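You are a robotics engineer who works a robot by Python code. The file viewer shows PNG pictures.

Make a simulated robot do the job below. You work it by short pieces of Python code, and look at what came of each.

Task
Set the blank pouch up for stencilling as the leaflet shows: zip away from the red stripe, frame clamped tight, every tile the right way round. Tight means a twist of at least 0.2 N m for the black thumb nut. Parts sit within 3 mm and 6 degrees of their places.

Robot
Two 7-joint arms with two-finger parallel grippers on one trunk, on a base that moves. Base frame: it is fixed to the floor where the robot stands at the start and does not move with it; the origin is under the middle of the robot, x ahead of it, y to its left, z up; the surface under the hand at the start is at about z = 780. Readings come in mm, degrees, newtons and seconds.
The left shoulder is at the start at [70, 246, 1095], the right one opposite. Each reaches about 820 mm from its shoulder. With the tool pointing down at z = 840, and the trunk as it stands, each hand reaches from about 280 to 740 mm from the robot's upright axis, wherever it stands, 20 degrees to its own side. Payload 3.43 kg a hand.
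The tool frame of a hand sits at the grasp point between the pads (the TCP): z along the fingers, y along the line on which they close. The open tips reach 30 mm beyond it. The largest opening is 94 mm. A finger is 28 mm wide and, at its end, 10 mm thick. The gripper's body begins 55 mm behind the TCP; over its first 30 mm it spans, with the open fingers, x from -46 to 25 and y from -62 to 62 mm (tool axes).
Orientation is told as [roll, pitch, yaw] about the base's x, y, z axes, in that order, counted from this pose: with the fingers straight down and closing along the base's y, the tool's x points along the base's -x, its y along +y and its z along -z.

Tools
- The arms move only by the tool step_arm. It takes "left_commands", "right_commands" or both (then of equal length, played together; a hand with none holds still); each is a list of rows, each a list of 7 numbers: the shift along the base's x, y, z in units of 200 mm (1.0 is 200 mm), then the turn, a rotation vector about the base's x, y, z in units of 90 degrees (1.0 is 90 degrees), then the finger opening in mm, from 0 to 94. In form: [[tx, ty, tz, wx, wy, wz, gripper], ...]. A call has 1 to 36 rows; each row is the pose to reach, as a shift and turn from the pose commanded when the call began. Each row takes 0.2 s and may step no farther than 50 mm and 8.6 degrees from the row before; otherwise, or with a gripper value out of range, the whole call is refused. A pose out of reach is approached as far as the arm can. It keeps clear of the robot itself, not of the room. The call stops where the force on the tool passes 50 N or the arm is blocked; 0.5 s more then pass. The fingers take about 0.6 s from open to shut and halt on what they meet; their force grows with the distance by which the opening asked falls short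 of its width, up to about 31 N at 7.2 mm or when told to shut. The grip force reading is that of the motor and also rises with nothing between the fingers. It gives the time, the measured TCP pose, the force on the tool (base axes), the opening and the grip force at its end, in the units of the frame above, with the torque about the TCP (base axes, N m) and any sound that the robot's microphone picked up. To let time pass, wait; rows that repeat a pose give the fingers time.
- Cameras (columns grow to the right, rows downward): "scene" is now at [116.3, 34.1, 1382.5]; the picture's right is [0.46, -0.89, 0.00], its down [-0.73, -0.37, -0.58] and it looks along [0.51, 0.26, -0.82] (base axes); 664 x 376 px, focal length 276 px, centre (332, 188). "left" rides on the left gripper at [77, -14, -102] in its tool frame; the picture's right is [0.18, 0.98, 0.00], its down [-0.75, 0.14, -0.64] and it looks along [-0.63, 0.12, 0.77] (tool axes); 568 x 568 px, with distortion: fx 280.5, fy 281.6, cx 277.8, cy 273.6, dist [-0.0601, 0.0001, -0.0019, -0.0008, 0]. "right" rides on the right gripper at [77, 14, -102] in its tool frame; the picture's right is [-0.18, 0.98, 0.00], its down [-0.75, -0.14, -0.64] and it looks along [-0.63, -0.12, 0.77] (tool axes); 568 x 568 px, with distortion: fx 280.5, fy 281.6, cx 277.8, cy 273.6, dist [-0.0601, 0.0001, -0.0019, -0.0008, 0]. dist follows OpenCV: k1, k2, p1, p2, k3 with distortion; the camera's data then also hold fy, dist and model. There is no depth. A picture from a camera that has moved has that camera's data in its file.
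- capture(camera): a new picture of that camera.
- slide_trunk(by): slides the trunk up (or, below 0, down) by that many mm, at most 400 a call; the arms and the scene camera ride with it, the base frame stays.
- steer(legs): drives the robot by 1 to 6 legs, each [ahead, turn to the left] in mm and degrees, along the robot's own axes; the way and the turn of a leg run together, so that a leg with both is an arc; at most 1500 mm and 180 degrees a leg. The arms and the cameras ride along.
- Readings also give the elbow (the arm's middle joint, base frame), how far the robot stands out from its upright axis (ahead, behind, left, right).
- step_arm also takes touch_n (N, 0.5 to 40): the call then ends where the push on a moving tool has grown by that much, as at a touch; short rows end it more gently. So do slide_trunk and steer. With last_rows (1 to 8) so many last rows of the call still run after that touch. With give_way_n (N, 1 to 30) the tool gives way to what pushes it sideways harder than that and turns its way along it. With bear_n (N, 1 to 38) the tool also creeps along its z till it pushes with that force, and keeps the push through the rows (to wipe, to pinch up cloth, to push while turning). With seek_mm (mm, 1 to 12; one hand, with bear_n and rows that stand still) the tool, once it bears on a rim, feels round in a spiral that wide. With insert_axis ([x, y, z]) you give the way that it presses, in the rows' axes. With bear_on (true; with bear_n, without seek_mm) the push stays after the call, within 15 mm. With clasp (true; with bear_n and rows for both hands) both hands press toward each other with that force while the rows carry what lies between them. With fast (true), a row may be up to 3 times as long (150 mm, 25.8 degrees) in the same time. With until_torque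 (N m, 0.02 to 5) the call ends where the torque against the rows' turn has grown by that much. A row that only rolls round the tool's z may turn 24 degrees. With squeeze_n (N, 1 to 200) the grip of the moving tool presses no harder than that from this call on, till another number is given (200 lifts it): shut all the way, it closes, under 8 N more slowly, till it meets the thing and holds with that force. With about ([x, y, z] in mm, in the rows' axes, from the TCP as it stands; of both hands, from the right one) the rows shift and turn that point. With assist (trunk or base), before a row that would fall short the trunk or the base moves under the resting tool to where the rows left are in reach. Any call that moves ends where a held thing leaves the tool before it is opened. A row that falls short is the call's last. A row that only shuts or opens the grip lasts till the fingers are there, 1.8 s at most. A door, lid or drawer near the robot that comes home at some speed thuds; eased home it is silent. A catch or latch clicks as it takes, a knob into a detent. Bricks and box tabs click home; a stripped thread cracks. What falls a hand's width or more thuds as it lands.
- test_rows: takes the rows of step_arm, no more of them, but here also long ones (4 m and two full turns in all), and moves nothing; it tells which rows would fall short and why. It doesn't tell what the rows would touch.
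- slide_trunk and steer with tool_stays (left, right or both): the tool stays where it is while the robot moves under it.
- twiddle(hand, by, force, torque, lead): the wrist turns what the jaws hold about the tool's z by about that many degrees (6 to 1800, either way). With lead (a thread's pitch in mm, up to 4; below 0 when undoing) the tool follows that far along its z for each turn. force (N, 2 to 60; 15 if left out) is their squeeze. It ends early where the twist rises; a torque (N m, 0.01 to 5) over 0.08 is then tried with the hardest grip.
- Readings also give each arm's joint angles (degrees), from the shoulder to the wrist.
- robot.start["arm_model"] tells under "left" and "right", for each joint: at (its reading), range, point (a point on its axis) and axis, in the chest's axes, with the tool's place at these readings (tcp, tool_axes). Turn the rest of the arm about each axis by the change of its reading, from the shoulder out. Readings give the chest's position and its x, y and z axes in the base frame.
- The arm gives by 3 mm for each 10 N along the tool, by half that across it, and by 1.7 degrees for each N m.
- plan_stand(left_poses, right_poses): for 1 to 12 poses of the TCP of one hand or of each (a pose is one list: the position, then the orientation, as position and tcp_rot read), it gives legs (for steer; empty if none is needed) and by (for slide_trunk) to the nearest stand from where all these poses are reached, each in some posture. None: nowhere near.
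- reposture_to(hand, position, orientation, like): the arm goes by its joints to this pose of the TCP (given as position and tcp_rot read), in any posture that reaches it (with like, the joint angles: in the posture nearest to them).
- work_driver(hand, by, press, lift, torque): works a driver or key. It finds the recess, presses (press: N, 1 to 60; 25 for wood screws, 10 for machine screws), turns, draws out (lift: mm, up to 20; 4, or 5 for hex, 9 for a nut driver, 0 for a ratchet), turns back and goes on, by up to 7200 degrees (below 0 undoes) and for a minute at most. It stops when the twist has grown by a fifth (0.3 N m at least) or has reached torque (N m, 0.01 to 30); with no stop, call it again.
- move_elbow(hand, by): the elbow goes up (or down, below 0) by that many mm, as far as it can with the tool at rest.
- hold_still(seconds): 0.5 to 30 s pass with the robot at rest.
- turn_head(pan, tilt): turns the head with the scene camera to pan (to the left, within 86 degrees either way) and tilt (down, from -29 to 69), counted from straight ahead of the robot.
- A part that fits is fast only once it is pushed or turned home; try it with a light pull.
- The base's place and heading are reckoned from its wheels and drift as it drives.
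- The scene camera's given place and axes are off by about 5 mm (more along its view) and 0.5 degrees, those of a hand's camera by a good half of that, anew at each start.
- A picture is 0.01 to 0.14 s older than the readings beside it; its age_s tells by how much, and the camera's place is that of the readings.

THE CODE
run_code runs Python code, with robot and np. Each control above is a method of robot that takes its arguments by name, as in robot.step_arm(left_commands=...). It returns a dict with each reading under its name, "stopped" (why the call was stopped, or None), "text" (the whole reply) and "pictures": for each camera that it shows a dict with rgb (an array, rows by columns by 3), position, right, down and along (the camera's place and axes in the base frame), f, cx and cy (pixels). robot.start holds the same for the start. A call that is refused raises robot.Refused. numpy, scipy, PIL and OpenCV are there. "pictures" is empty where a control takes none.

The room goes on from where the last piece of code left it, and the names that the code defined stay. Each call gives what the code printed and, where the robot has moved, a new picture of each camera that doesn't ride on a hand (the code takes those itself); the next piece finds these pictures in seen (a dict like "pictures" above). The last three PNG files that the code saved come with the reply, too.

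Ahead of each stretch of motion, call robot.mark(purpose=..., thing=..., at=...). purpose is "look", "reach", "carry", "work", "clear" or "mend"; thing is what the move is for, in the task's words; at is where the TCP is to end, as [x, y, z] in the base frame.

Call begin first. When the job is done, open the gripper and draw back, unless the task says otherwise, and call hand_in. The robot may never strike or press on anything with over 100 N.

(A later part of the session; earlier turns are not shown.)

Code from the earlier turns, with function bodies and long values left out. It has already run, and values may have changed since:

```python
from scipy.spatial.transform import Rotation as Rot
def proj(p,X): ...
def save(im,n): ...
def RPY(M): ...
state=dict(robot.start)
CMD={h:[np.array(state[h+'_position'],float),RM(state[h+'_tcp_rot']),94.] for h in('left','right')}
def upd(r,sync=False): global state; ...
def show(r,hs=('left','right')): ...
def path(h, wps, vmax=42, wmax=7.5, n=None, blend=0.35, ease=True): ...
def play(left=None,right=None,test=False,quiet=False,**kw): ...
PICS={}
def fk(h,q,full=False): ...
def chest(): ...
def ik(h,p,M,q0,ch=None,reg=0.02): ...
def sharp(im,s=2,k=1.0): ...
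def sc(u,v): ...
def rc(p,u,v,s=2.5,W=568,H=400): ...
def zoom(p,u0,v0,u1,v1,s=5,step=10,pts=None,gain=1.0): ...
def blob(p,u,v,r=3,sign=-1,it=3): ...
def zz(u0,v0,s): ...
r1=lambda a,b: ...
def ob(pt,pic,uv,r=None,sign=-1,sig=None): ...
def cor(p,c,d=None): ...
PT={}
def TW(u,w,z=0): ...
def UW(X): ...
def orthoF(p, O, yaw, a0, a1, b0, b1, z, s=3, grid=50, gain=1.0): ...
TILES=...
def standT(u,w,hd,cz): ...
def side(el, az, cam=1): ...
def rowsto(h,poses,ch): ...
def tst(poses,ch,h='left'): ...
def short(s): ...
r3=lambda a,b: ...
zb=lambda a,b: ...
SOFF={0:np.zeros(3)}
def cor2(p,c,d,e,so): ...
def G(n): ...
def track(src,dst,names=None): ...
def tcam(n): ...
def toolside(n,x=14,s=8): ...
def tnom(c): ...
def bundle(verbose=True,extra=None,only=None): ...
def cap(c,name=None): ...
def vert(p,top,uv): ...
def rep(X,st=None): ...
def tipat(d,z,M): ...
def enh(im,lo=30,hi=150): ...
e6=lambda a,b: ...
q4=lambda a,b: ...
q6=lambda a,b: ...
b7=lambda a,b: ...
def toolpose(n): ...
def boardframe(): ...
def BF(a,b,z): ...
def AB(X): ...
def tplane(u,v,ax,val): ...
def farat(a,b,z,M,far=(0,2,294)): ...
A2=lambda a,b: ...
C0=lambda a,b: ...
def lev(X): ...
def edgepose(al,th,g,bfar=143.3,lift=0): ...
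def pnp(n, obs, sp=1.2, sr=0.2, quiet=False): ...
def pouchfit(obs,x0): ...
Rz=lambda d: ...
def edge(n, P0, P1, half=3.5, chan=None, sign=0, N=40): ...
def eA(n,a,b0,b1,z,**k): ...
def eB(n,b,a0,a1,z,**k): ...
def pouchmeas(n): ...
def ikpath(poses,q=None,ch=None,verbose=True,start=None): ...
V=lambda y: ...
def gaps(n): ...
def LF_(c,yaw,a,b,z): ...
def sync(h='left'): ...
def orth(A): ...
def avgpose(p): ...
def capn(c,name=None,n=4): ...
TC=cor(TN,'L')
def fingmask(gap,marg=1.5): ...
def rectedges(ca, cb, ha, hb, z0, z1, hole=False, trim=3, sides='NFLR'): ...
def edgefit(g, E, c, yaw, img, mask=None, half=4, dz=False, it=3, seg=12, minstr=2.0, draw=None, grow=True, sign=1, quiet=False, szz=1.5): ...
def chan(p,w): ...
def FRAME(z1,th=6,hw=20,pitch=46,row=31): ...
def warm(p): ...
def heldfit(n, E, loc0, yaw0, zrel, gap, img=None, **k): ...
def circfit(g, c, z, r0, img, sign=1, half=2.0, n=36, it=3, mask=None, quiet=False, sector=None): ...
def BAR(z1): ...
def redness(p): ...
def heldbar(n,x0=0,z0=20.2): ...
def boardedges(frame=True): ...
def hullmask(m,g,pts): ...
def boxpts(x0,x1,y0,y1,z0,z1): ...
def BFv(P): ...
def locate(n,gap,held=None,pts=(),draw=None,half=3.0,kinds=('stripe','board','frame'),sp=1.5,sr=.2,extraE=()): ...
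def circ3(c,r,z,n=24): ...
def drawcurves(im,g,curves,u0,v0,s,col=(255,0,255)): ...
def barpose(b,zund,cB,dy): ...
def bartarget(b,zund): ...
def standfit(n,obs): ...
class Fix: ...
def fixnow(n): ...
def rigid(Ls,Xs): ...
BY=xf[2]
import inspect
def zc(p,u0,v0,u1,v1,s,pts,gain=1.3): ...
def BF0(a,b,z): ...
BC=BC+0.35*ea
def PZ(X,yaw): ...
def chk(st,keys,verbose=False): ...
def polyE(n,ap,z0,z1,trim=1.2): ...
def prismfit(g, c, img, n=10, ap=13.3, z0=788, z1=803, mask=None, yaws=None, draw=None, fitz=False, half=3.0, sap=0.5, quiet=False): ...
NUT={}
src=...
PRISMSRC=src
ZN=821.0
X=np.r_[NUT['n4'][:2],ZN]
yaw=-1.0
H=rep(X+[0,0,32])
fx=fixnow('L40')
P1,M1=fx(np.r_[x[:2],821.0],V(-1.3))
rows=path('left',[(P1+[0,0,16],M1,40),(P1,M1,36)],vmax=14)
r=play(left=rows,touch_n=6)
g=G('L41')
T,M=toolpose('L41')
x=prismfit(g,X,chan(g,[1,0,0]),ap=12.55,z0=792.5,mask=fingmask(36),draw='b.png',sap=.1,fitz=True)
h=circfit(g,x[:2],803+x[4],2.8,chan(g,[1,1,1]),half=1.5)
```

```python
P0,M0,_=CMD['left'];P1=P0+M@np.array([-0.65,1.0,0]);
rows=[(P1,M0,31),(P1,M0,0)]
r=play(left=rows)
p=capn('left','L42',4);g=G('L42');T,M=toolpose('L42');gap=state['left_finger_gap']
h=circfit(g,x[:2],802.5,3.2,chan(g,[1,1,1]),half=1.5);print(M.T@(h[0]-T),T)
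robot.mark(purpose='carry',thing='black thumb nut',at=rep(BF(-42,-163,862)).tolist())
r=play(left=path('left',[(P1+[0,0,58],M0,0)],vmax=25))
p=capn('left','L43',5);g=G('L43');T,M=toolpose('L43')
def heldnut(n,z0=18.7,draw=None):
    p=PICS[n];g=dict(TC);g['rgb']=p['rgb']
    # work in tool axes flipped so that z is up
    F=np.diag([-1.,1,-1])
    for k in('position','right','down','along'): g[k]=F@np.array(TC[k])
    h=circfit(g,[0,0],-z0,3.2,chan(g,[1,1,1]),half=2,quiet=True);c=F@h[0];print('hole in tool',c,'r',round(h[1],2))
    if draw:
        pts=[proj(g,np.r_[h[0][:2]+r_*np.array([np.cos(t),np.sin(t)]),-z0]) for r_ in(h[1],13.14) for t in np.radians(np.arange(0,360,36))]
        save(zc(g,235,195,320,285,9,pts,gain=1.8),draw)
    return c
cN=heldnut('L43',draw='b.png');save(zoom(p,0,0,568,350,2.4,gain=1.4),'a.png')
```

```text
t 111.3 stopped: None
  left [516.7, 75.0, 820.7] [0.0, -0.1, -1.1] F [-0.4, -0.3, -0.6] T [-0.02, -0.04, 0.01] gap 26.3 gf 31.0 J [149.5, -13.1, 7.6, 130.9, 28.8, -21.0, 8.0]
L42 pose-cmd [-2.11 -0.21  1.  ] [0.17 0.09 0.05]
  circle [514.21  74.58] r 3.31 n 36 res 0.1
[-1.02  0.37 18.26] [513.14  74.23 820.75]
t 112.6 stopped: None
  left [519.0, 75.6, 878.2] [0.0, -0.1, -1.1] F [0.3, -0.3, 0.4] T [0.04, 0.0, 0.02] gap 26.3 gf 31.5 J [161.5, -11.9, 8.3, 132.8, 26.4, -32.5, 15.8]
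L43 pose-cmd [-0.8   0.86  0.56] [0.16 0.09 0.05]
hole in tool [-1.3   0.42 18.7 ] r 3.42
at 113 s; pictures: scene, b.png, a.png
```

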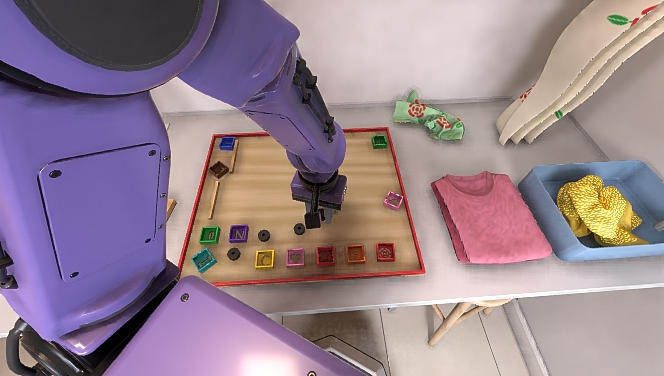

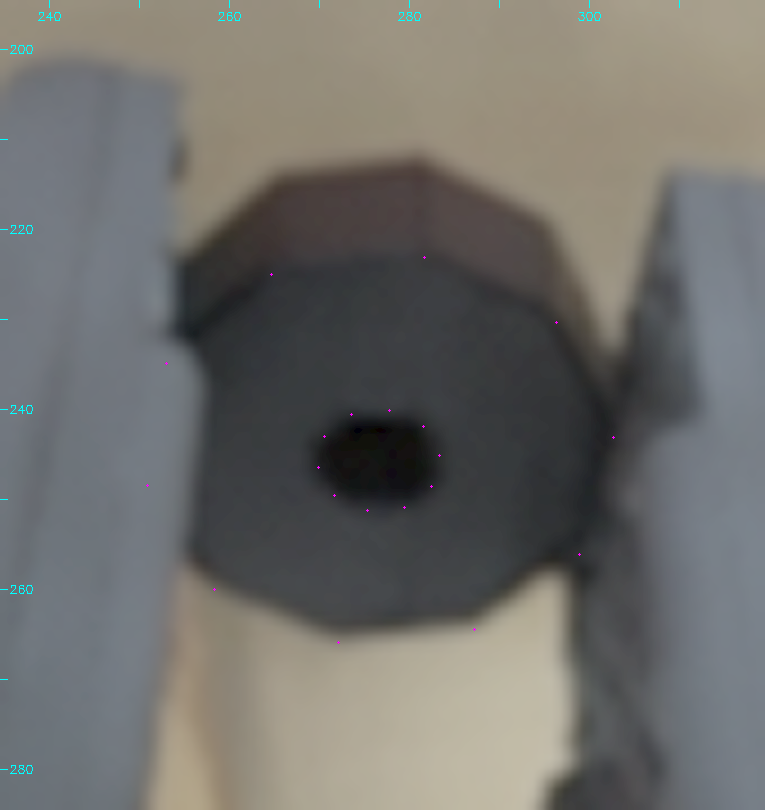

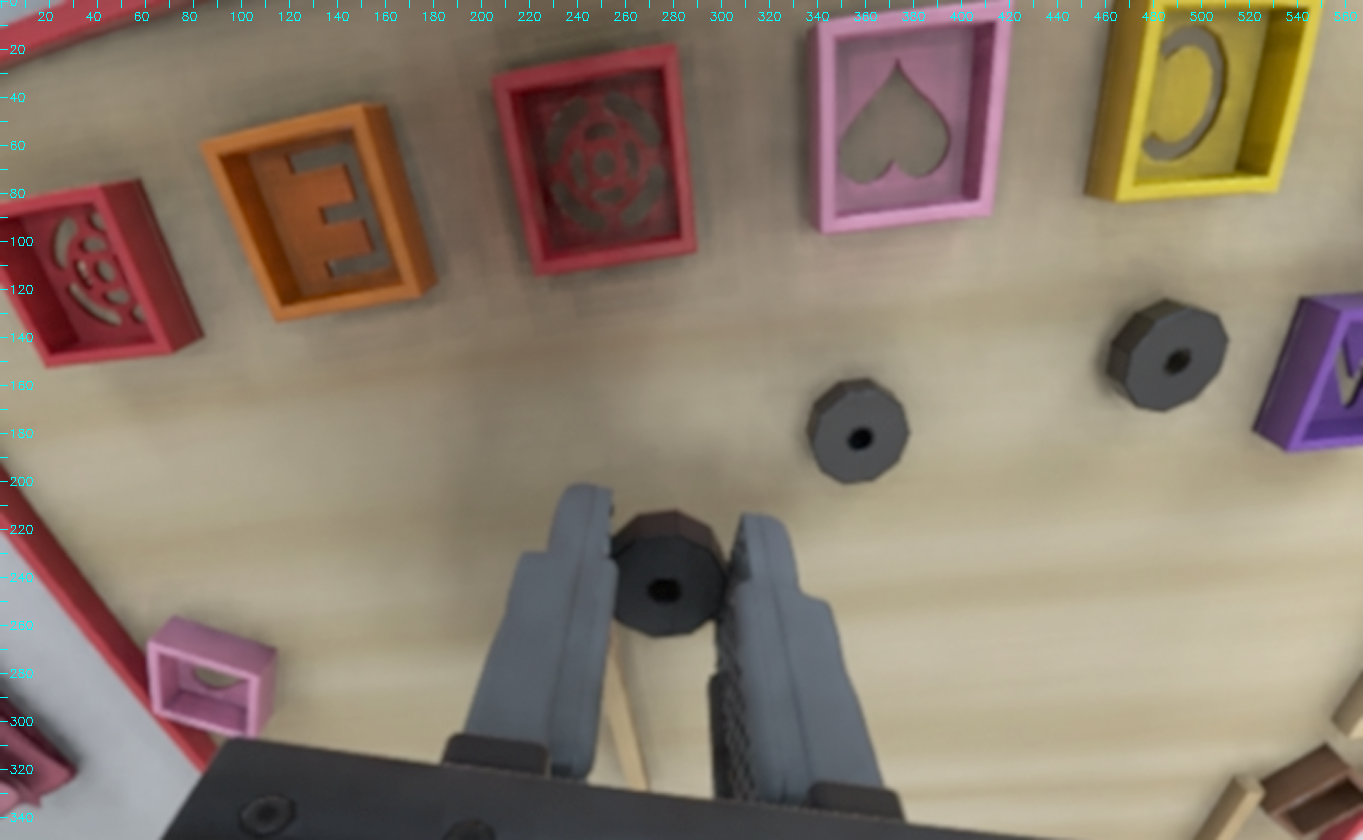

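```python
robot.mark(purpose='carry',thing='black thumb nut',at=rep(BF(-42,-163,862)).tolist())
r=robot.steer(legs=[[-20,-24],[-76,0],[-20,24]]);upd(r,True);sync();print(r['text'])
CURST=3;SOFF[3]=SOFF[2].copy()
bx=state['robot x, y, heading'];print(UW([bx[0],bx[1],0]))
p=capn('left','L44',5);s=capn('scene','S44',4)
save(zoom(p,0,0,568,350,2.4,gain=1.4),'a.png')
for n in('L43','L44'):
    g=G(n)
    for k in('n3','n2'):
        try: print(n,k,end=' ');prismfit(g,NUT[k],chan(g,[1,0,0]),ap=12.55,z0=792.3,mask=fingmask(26.3),half=4)
        except Exception as e: print(e)
```

```text
time_s: 116.7
left_position: [419.7, 141.1, 878.7]
left_tcp_rot: [0.1, -0.1, -0.9]
left_force: [0.2, 0.8, 0.4]
left_torque: [0.02, -0.02, 0.0]
left_finger_gap: 26.3
left_grip_force: 30.7
left_joint angles: [161.5, -11.9, 8.3, 132.7, 26.4, -32.5, 15.8]
left_elbow: [237.1, 175.9, 1349.6]
right_position: [371.8, -380.8, 1070.3]
right_tcp_rot: [-0.2, 0.1, -53.1]
right_force: [-0.5, 0.3, -1.0]
right_torque: [-0.03, 0.02, 0.07]
right_finger_gap: 93.9
right_grip_force: 0.0
right_joint angles: [138.8, 68.6, 61.9, 108.0, 65.7, 127.9, -147.9]
right_elbow: [68.3, -492.9, 1182.4]
trunk travel left (down, up): [-672.0, 168.0]
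robot x, y, heading: [12.0, 34.5, -12.5]
stands out: [493.0, 272.0, 310.0, 580.0]
chest position: [15.2, 39.9, 1092.1]
chest axes: [[0.9756, -0.2197, -0.0003], [0.2197, 0.9756, 0.0003], [0.0002, -0.0003, 1.0]]
head pan, tilt: [27.2, 54.8]
[21.56 29.48  0.  ]
L44 pose-cmd [-0.53 -0.12 -0.08] [-0.07 -0.08  0.03]
L43 n3 prism [497.22 124.73  17.7   12.62  -0.     0.29] n 94 med px 0.09
L43 n2 prism [462.25 198.16   1.75  12.5   -0.     0.15] n 102 med px 0.1
L44 n3 prism [493.51 125.45  18.12  12.73  -0.     0.6 ] n 25 med px 0.07
L44 n2 operands could not be broadcast together with shapes (0,1) (1,12,2)
at 117 s; pictures: scene, a.png
```

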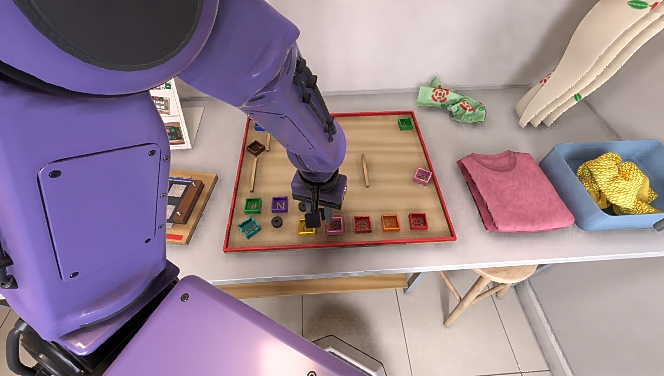

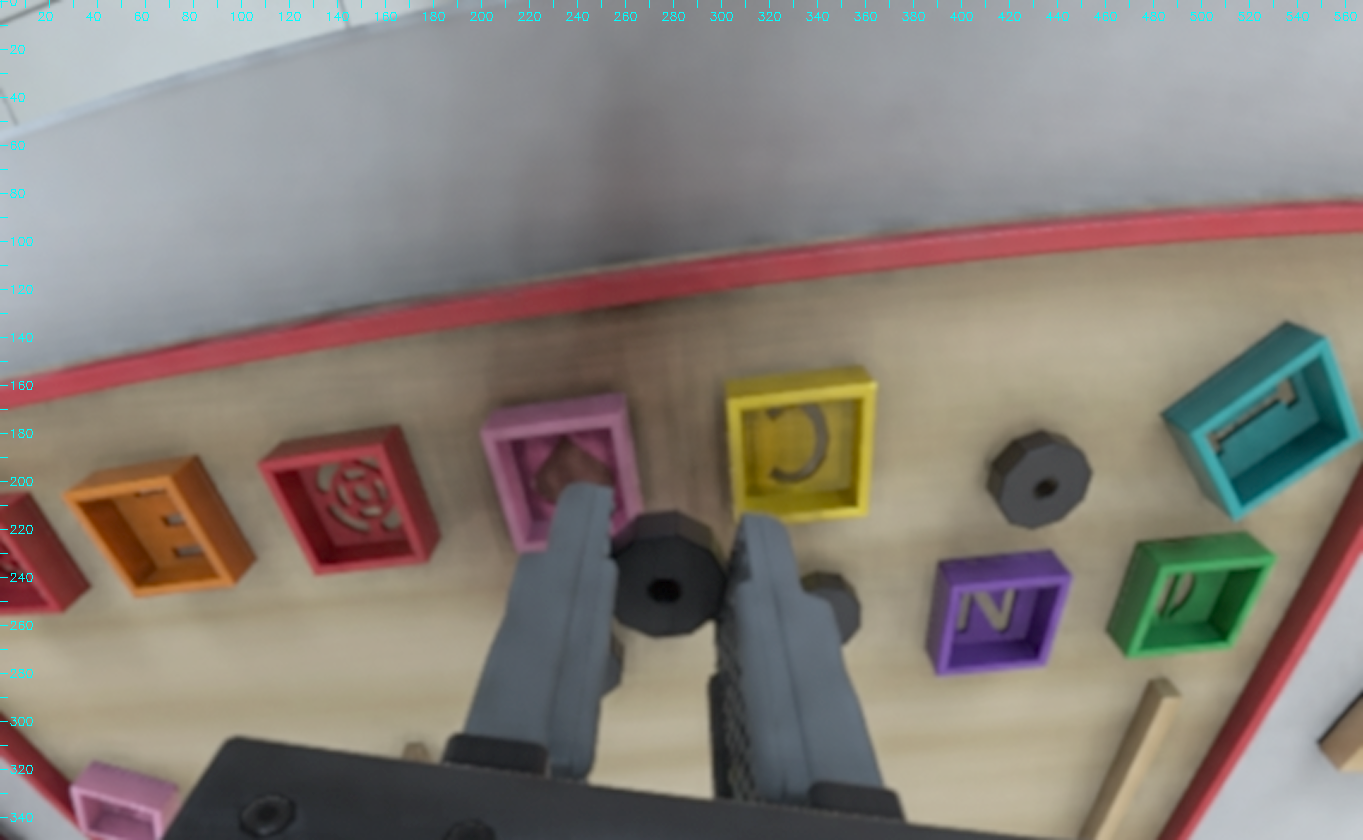

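```python
def tileimg(g,c,z=802.7,R=26):
    a=g['rgb'].astype(np.float32);t=np.linspace(0,6.28,80)
    def samp(r,zz):
        q=proj(g,np.c_[c[0]+r*np.cos(t),c[1]+r*np.sin(t),np.full(80,zz)]).round().astype(int);q=q[(q.min(1)>=0)&(q.max(1)<568)];return a[q[:,1],q[:,0]]
    ct=np.median(np.r_[samp(15,z),samp(17,z)],0);cb=np.median(np.r_[samp(32,788),samp(36,788)],0);cb/=np.linalg.norm(cb)
    w=ct-(ct@cb)*cb;w/=np.linalg.norm(w);return -(a@w.astype(np.float32))
def tilefit(g,c,yaw=17,mask=None,draw=None,half=4,fitz=False,quiet=False,ap=18.9,sap=.3,z0=788,z1=802.7):
    return prismfit(g,c,tileimg(g,c),n=4,ap=ap,z0=z0,z1=z1,mask=mask,draw=draw,half=half,fitz=fitz,sz0=.3,sap=sap,quiet=quiet,yaw0=yaw)
src=PRISMSRC.replace("sz0=2.):","sz0=2.,yaw0=None):").replace("x=np.array([c[0],c[1],0,","x=np.array([c[0],c[1],yaw0 or 0,").replace("(yaws if yaws is not None else","([x[2]] if yaw0 is not None else").replace("x[2]%=360/n","x[2]=x[2]%(360/n) if yaw0 is None else x[2]").replace("for hf in(half*ppm,max(3,1.5*ppm)):","for hf in(half*ppm,max(3,2*ppm),max(2.5,1.2*ppm)):")
PRISMSRC=src;exec(src)
print(TILES)
TF={}
for n in('L40','L43','L44'):
    g=G(n);m=fingmask(46 if n=='L40' else 26.3)
    for k in('E','red1','pink1','C','N','green1'):
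        c=TW(*TILES[k][:2],0);q=proj(g,np.r_[c[:2],800])
        if not(30<q[0]<520 and q[1]>40): continue
        print(n,k,end=' ')
        try: TF[n,k]=tilefit(g,c,mask=m,half=6 if n=='L44' else 4,draw={'L44C':'a.png','L40red1':'b.png'}.get(n+k))
        except Exception as e: print(e)
```

```text
{'green2': (785, -250, 5), 'pink2': (577, -259, -32), 'red2': (444, -216, 0), 'E': (444, -150, 0), 'red1': (444, -85, 0), 'pink1': (444, -19, 0), 'C': (444, 46, 0), 'I': (448, 180, -48), 'green1': (509, 179, 0), 'N': (509, 112, 0), 'L': (700, 193, 45), 'P': (800, 185, 0)}
L40 E prism [467.62 -13.29  17.1   19.02   0.    -0.92] n 234 med px 0.1
L40 red1 prism [448.16  49.88  17.13  19.06   0.     0.  ] n 245 med px 0.13
L40 pink1 prism [428.59 113.05  17.03  18.92  -0.    12.87] n 205 med px 0.1
L43 E prism [468.5  -13.43  17.18  19.05   0.    -0.56] n 207 med px 0.1
L43 red1 prism [448.97  49.76  17.18  19.1    0.     0.  ] n 216 med px 0.11
L43 pink1 prism [429.29 113.03  17.1   19.02  -0.    12.8 ] n 192 med px 0.11
L43 C prism [409.6  175.93  17.12  19.26   0.    -0.32] n 162 med px 0.14
L44 E prism [465.35 -13.08  17.11  18.85   0.    -1.17] n 147 med px 0.07
L44 red1 prism [446.08  50.1   17.08  18.71  -0.    12.29] n 137 med px 0.06
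L44 pink1 prism [426.74 113.47  17.01  19.05   0.    -1.93] n 112 med px 0.12
L44 C prism [407.23 176.89  16.93  18.79   0.    -1.42] n 135 med px 0.09
L44 N prism [451.11 259.82  17.44  18.48   0.    -1.36] n 128 med px 0.19
L44 green1 prism [431.75 322.42  17.35  18.61   0.    -1.3 ] n 135 med px 0.1
at 117 s; pictures: b.png, a.png
```

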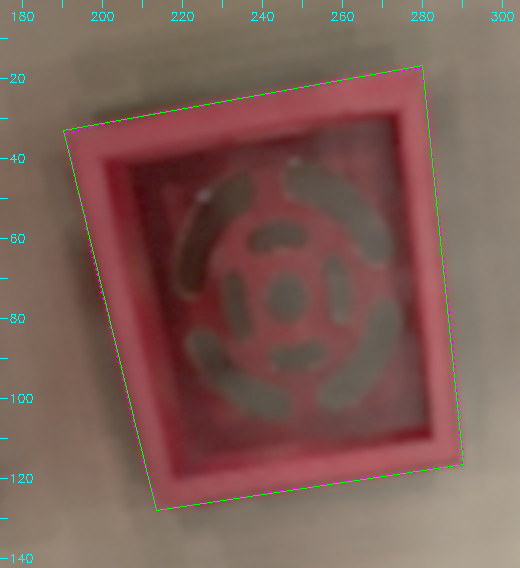

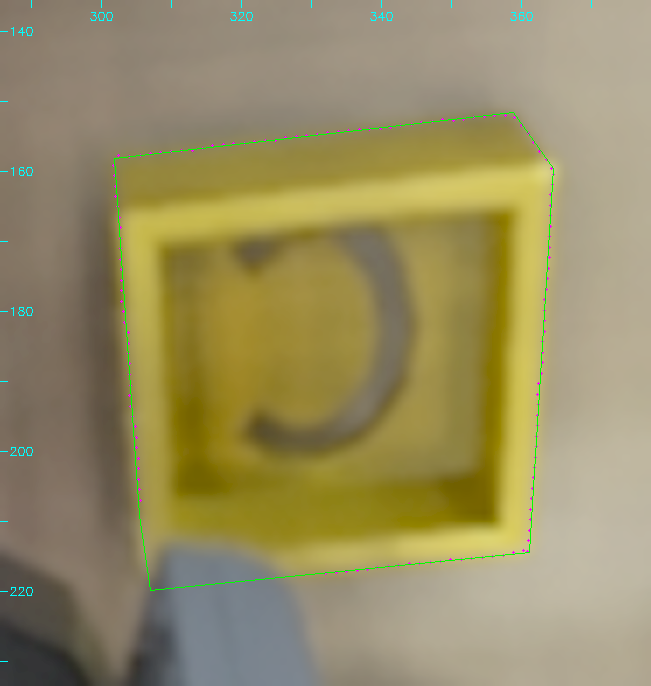

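```python
SOFF[3]=SOFF[2]+[2.8,-0.4,0]
cN=np.array([-1.1,0.35,18.5]);NB=33.0   # nut bottom in tool z
HN=(-16,14,-15,15,17,35)
def nutpose(a,b,zbot,yaw,cN):
    Mx=V(yaw);return BF(a,b,zbot)-Mx@np.array([cN[0],cN[1],NB]),Mx
Pn,Mn=nutpose(-42,-163,855,70,cN);Pn=rep(Pn)
rows=path('left',[(rep(TW(505,130,890)),V(20),0),(rep(TW(505,260,895)),V(48),0),(Pn,Mn,0)],vmax=42)
assert min(r_[0][2] for r_ in rows)>875
r=play(left=rows,test=True)
g=G('L39');pts=[proj(g,BF(a+3*np.cos(t),-163+3*np.sin(t),z)) for a in(-42,42) for z in(820.4,829.8) for t in np.linspace(0,6.28,20,endpoint=False)]
save(np.hstack([zc(g,277,118,313,154,16,pts),zc(g,252,236,288,272,16,pts)]),'b.png')
if 'every' in r['text']:
    robot.mark(purpose='carry',thing='black thumb nut',at=(Pn-[0,0,25]).tolist())
    r=play(left=rows)
    p=capn('left','L45',5)
    T,M=locate('L45',26.3,held=HN,kinds=('frame','stripe'),half=4,draw='a.png')
    print(AB(T+M@[cN[0],cN[1],NB]))
```

```text
every row is in reach
t 119.6 stopped: None
  left [357.4, 464.0, 888.0] [0.0, -0.4, 70.0] F [0.1, -0.1, -0.8] T [-0.01, 0.02, 0.02] gap 26.3 gf 30.6 J [162.3, 8.6, -54.5, 135.0, 28.2, -33.4, 19.5]
L45 pose-cmd [-1.66  0.31 -0.31] [ 0.36 -0.17 -0.03]
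L45 perr [-0.18 -1.12  0.03  0.06  0.01  0.01] grow [-0.06  0.    0.15] n [15  0 13] med [0.02, 0.06] tcp in board [ -43.9  -164.57  886.87] yaw 62.7
[ -43.6  -163.28  853.87]
at 120 s; pictures: scene, b.png, a.png
```

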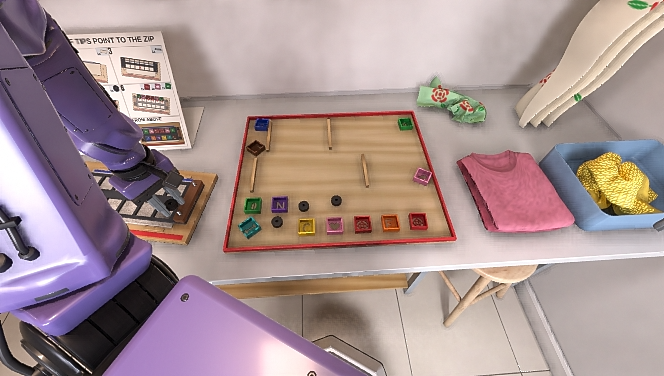

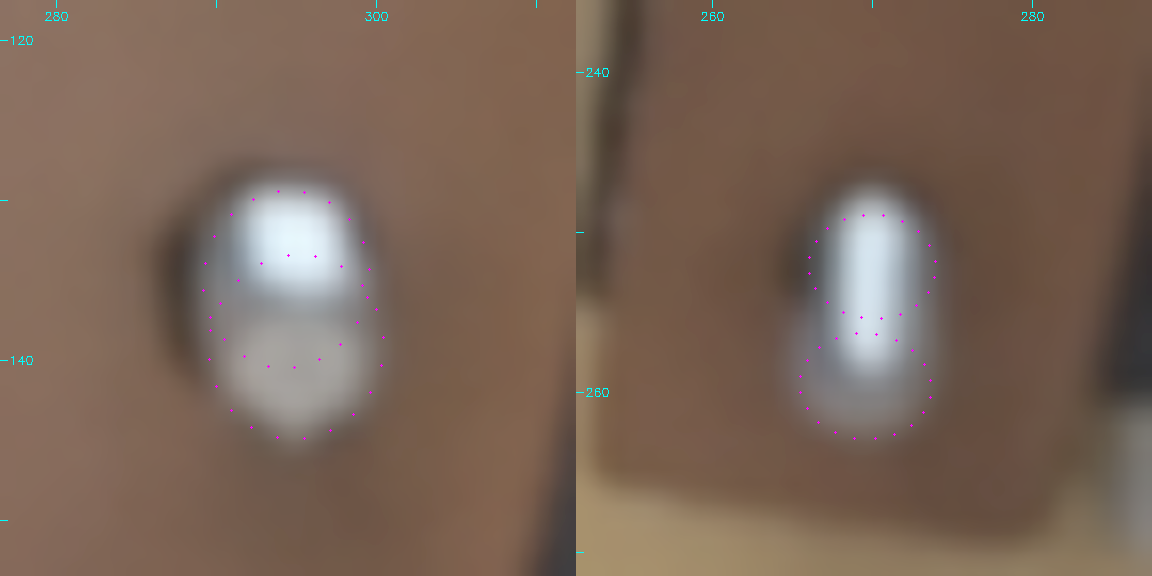

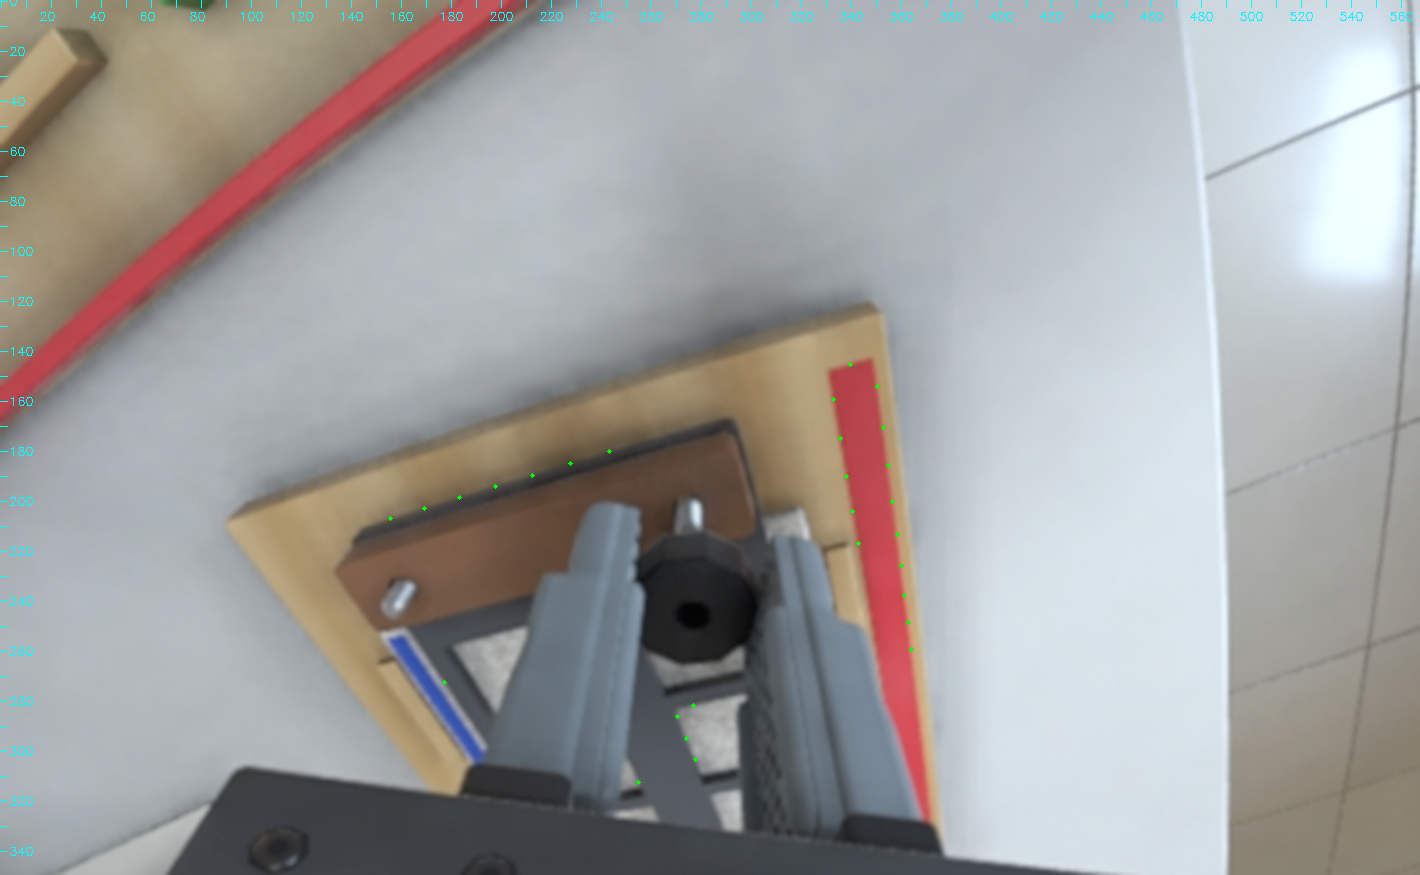

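```python
g=G('L45');pts=[proj(g,BF(a+3*np.cos(t),-163+3*np.sin(t),z)) for a in(-42,42) for z in(820.4,829.8) for t in np.linspace(0,6.28,20,endpoint=False)]
save(np.hstack([zc(g,257,188,293,224,16,pts),zc(g,141,220,177,256,16,pts)]),'b.png')
# the bar's outline from L39
g9=G('L39');a_=g9['rgb'].astype(np.float32)
save(np.hstack([orthoF(g9,BC,BY,-75,75,-200,-130,820.4,5,10,gain=1.3),orthoF(g,BC,BY,-75,75,-200,-130,820.4,5,10,gain=1.3)]),'a.png')
```

```text
at 120 s; pictures: b.png, a.png
```

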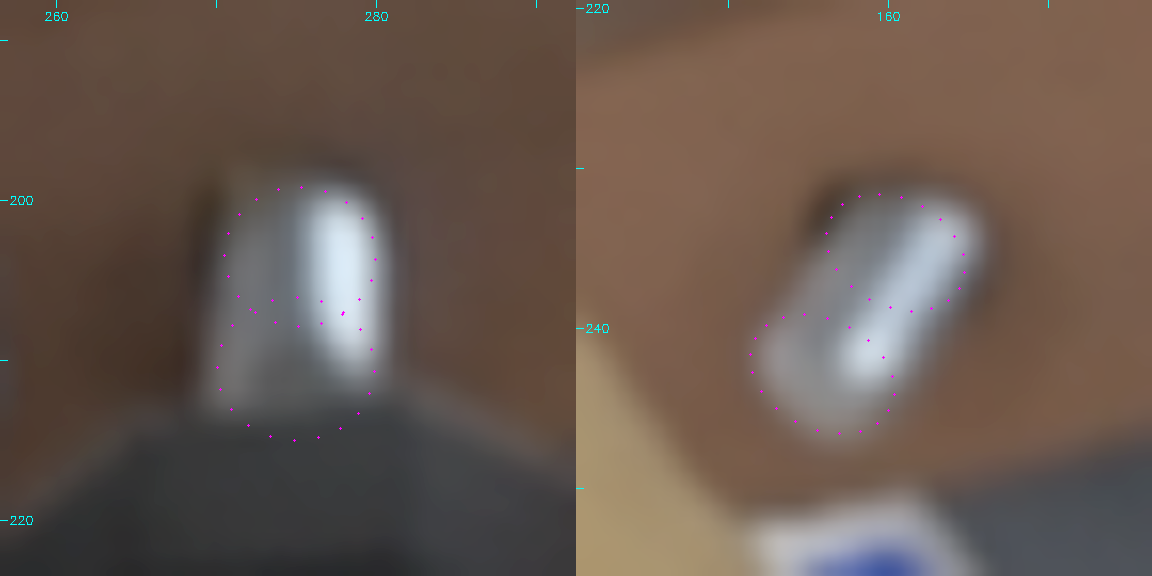

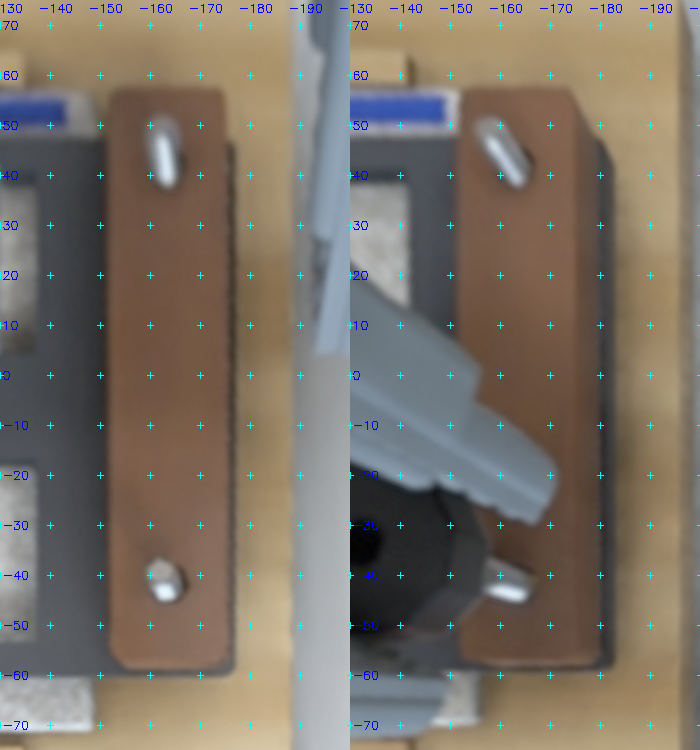

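```python
fx=fixnow('L45');print(fx.dp)
P1,M1=fx(*nutpose(-42,-163,832.5,70,cN));print(P1-CMD['left'][0])
assert -25<(P1-CMD['left'][0])[2]<-17
r=play(left=path('left',[(P1+[0,0,8],M1,0),(P1,M1,0)],vmax=9),touch_n=4)
p=capn('left','L46',5)
T,M=locate('L46',26.3,held=HN,kinds=('frame','stripe'),half=3,draw='a.png')
print(AB(T+M@[cN[0],cN[1],NB]),RPY(M));heldnut('L46')
```

```text
[1.72 1.24 1.13]
[  1.64   0.65 -21.37]
t 121.2 stopped: None
  left [359.3, 464.3, 867.0] [-0.4, -0.1, 70.0] F [-0.9, 0.3, -1.1] T [-0.01, 0.0, -0.03] gap 26.3 gf 31.3 J [160.3, 12.9, -53.2, 134.0, 27.9, -29.3, 17.7]
L46 pose-cmd [-0.74 -0.49  0.33] [ 0.19 -0.48 -0.06]
L46 perr [ 0.66 -0.77  0.84  0.06  0.09 -0.06] grow [-0.06  0.    0.2 ] n [14  0  9] med [0.02, 0.07] tcp in board [ -42.12 -164.    865.73] yaw 62.85
[ -41.77 -162.98  832.72] [-0.33  0.05 70.07]
hole in tool [-1.31  0.48 18.7 ] r 3.36
at 121 s; pictures: scene, a.png
```

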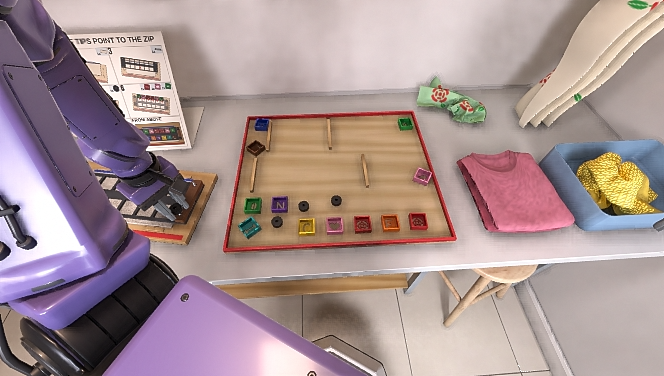

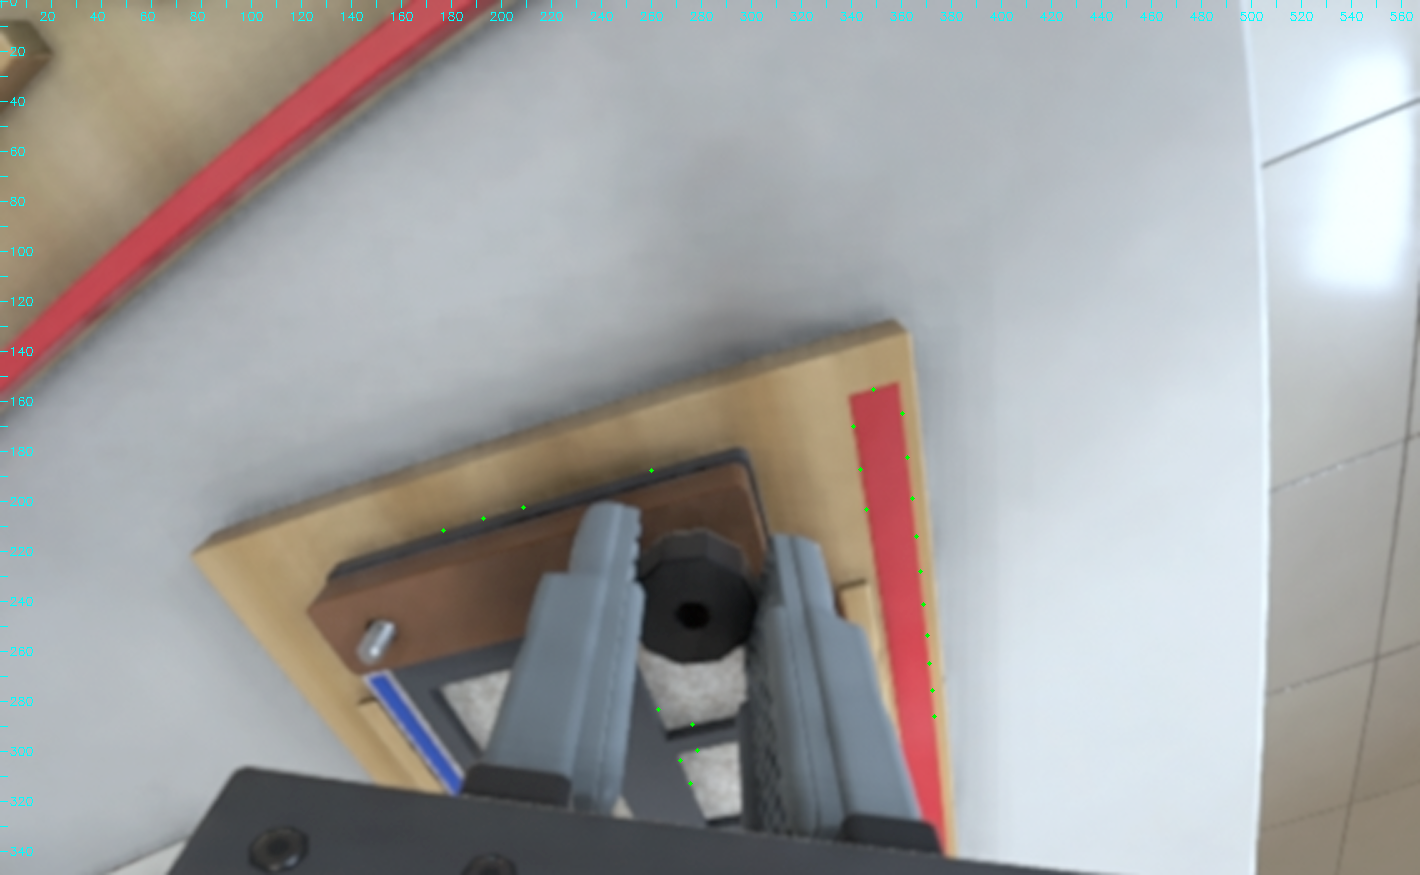

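```python
fx=fixnow('L46')
P1,M1=fx(*nutpose(-42,-163,831.5,70,cN));print(P1-CMD['left'][0])
rows=[(P1-[0,0,1.5*k],M1,0) for k in range(0,9)]
r=play(left=rows,touch_n=3.5)
p=capn('left','L47',5)
T,M=locate('L47',26.3,held=HN,kinds=('frame','stripe'),half=3,draw='a.png')
print(AB(T+M@[cN[0],cN[1],NB]),RPY(M));heldnut('L47')
```

```text
[-0.06 -0.14 -1.23]
time_s: 123.3
left_position: [359.6, 465.3, 857.7]
left_tcp_rot: [0.1, 0.2, 70.1]
left_force: [-0.7, 0.3, -0.4]
left_torque: [0.07, 0.01, -0.01]
left_finger_gap: 26.3
left_grip_force: 30.9
left_joint angles: [159.0, 14.4, -52.6, 133.4, 27.7, -28.0, 17.3]
left_elbow: [271.7, 331.6, 1342.6]
right_position: [371.6, -380.4, 1070.4]
right_tcp_rot: [-0.2, 0.1, -53.1]
right_force: [0.3, -0.1, 1.5]
right_torque: [0.06, -0.01, -0.03]
right_finger_gap: 93.9
right_grip_force: 0.1
right_joint angles: [138.8, 68.6, 61.9, 108.0, 65.7, 127.9, -147.9]
right_elbow: [68.3, -492.9, 1182.4]
left joints allow a turn about the tool's z of: [220.0, -180.0]
trunk travel left (down, up): [-672.0, 168.0]
robot x, y, heading: [12.0, 34.5, -12.5]
stands out: [492.0, 272.0, 547.0, 579.0]
chest position: [15.0, 40.2, 1092.1]
chest axes: [[0.9756, -0.2195, 0.0], [0.2195, 0.9756, 0.0], [0.0, 0.0, 1.0]]
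head pan, tilt: [27.2, 54.8]
stopped in row 8 (left hand): the force on the tool changed by as much as was asked; the commanded pose now lies on the row's line, as far along as the tool got
t 123.3 stopped: stopped in row 8 (left hand): the force on the tool changed by as much as was asked; the commanded pose now lies on the row's line, as far along as the tool got
  left [359.6, 465.3, 857.7] [0.1, 0.2, 70.1] F [-0.7, 0.3, -0.4] T [0.07, 0.01, -0.01] gap 26.3 gf 30.9 J [159.0, 14.4, -52.6, 133.4, 27.7, -28.0, 17.3]
L47 pose-cmd [0.4  0.04 0.22] [ 0.02 -0.02 -0.08]
L47 perr [ 0.41 -0.79  0.78  0.05  0.08 -0.07] grow [-0.06  0.    0.2 ] n [14  0  8] med [0.04, 0.06] tcp in board [ -41.91 -163.38  856.74] yaw 62.85
[ -41.83 -162.33  823.74] [ 0.1   0.23 70.08]
hole in tool [-1.45  0.84 18.7 ] r 3.24
at 123 s; pictures: scene, a.png
```

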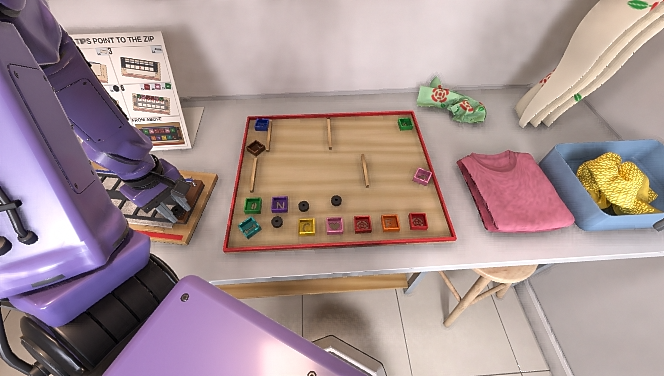

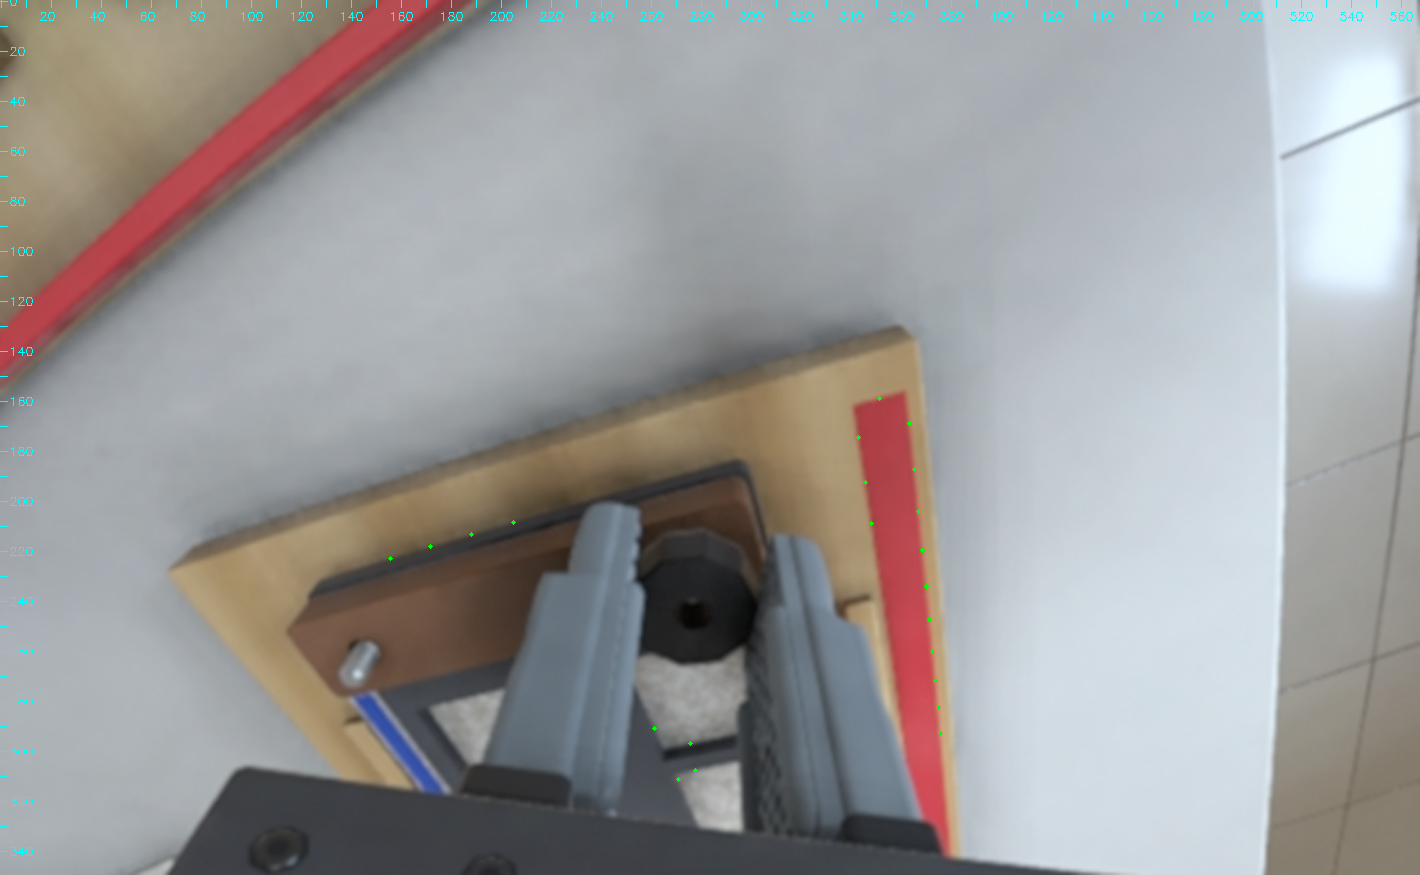

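```python
def turn_about(deg,off,step=15,dz=0.,**kw):
    # clockwise seen from above by deg, about the point off (tool axes)
    P0,M0,gq=CMD['left'];n=int(np.ceil(abs(deg)/step));ab=M0@np.array(off)
    rows=[[0,0,-dz*k/n/200,0,0,-deg*k/n/90,gq] for k in range(1,n+1)]
    r=robot.step_arm(left_commands=rows,about=ab.tolist(),**kw);upd(r,True);sync();show(r,['left']);return r
robot.mark(purpose='work',thing='black thumb nut',at=CMD['left'][0].tolist())
try: r=turn_about(170,[-1.1,0.2,0],step=17,bear_n=3,until_torque=0.15)
except robot.Refused as e:
    print('refused',e);r=turn_about(170,[-1.1,0.2,0],step=8.5,bear_n=3,until_torque=0.15)
print(r['text'][-400:])
p=capn('left','L48',5)
T,M=locate('L48',26.3,held=HN,kinds=('frame','stripe'),half=3,draw='a.png')
print(AB(T+M@[cN[0],cN[1],NB]),RPY(M));heldnut('L48')
```

```text
t 125.9 stopped: None
  left [359.7, 466.8, 856.0] [0.0, 0.2, -100.2] F [2.0, 0.6, 3.6] T [0.0, 0.01, 0.02] gap 26.3 gf 30.9 J [170.9, 23.3, -52.7, 133.4, -9.8, -26.8, -121.3]
5.7, 127.9, -147.9]
right_elbow: [68.3, -492.9, 1182.4]
left joints allow a turn about the tool's z of: [40.0, -350.0]
trunk travel left (down, up): [-672.0, 168.0]
robot x, y, heading: [12.0, 34.5, -12.5]
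stands out: [492.0, 272.0, 596.0, 580.0]
chest position: [14.9, 40.0, 1092.2]
chest axes: [[0.9756, -0.2195, 0.0], [0.2195, 0.9756, 0.0002], [-0.0001, -0.0002, 1.0]]
head pan, tilt: [27.2, 54.8]
L48 pose-cmd [ 0.03 -0.33  0.24] [-0.   -0.08  0.03]
L48 perr [-1.06  0.22  1.04  0.01  0.24 -0.28] grow [0.04 0.   0.68] n [18  0 40] med [0.09, 0.2] tcp in board [ -41.93 -162.41  856.12] yaw -107.08
[ -41.84 -163.46  823.12] [  0.08   0.22 -99.85]
hole in tool [-1.77  0.23 18.7 ] r 3.04
at 126 s; pictures: scene, a.png
```

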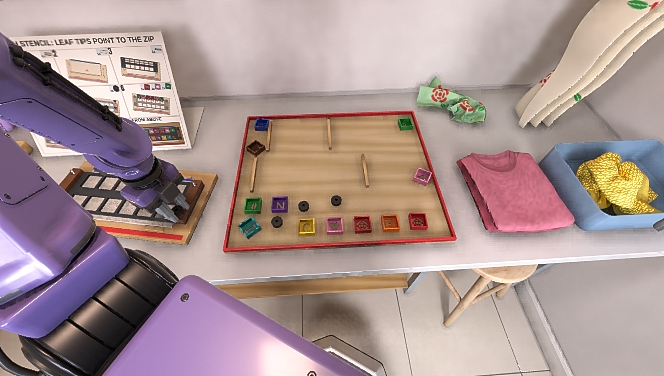

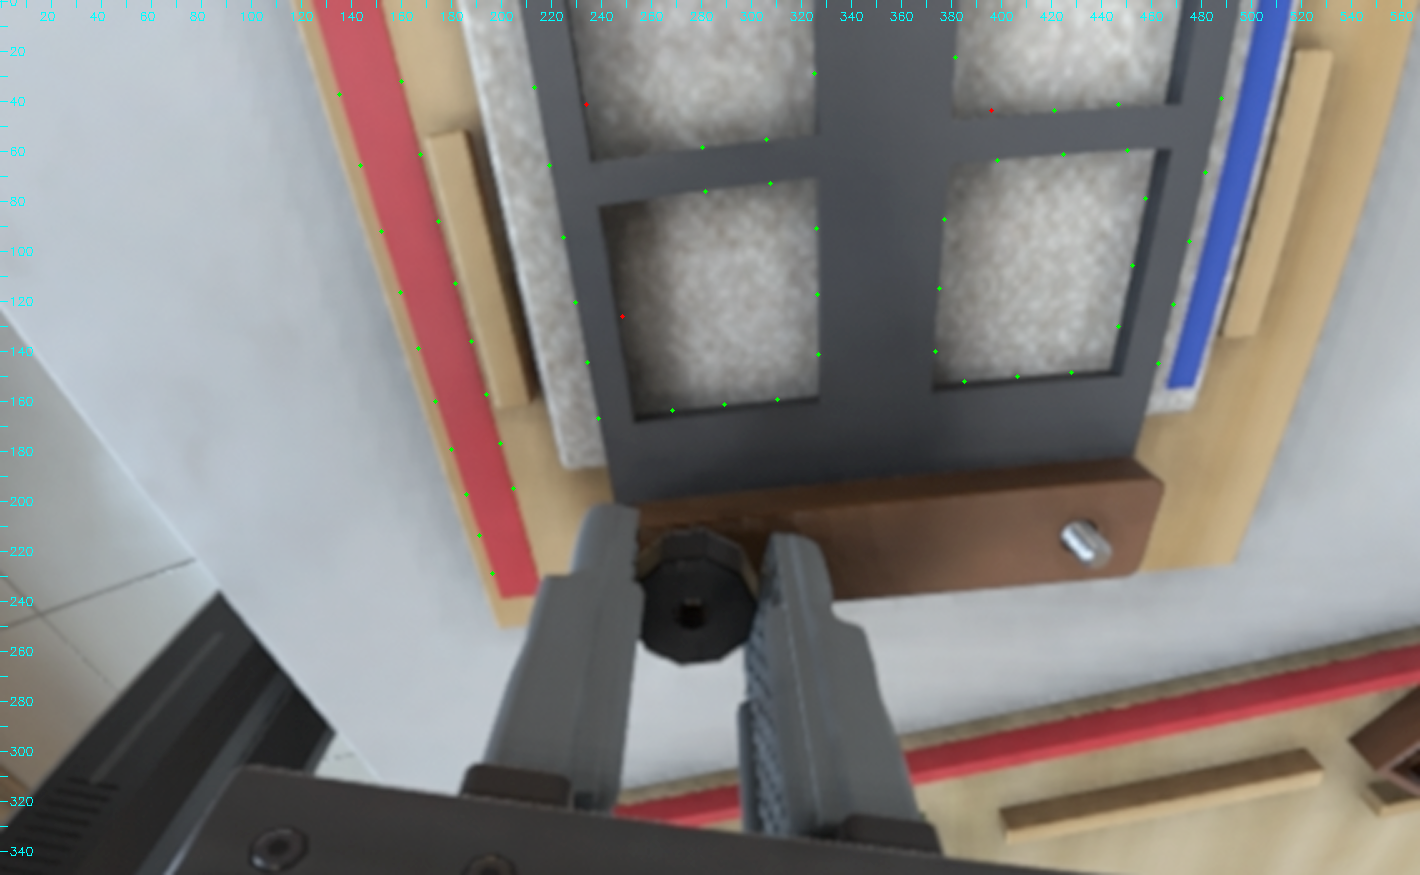

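```python
P0,M0,_=CMD['left'];print(P0)
Pc=np.array([359.7,466.1,P0[2]+0.4])
rows=[(P0+[0,0,.4],M0,34)]+[(Pc,V(-100+144*k/7),34) for k in range(1,8)]
def torows_ok(rows): return rows
try: r=play(left=rows)
except robot.Refused as e:
    print('ref',e)
    rows=[(Pc,M0,34)]+[(Pc,Rot.from_euler('z',144*k/7,degrees=True).as_matrix()@M0,34) for k in range(1,8)];r=play(left=rows)
p=capn('left','L49',5)
T,M=locate('L49',34,held=HN,kinds=('frame','stripe'),half=3,draw='a.png');g=G('L49')
def nutheight(n,a,b,z=838,gap=34,draw=None):
    g=G(n);T,M=toolpose(n);X=BF(a,b,z)
    h=circfit(g,X[:2],z,3.2,chan(g,[1,1,1]),half=2,quiet=True,mask=fingmask(gap))
    o=g['position'];d=h[0]-o;t=(X-o)[:2]@d[:2]/(d[:2]@d[:2]);Y=o+t*d
    print('nut top on axis',AB(Y),'in tool',M.T@(Y-T),'r',round(h[1],2));return Y
Y=nutheight('L49',-42,-163)
```

```text
[359.79 467.36 856.55]
t 128.3 stopped: None
  left [361.2, 465.3, 856.1] [0.5, 0.0, 44.3] F [-0.3, -0.5, -0.3] T [0.01, 0.03, -0.04] gap 33.8 gf 0.1 J [147.1, 5.9, -54.1, 133.4, 57.0, -35.8, -28.1]
L49 pose-cmd [ 1.04 -0.68 -1.01] [0.31 0.44 0.27]
L49 perr [ 0.38 -0.28 -0.24  0.02 -0.09  0.37] grow [-0.09  0.    0.36] n [66  0 12] med [0.03, 0.11] tcp in board [ -40.99 -163.54  855.9 ] yaw 36.65
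nut top on axis [ -42.08 -162.92  839.02] in tool [ 0.47  0.95 16.89] r 3.22
at 128 s; pictures: scene, a.png
```

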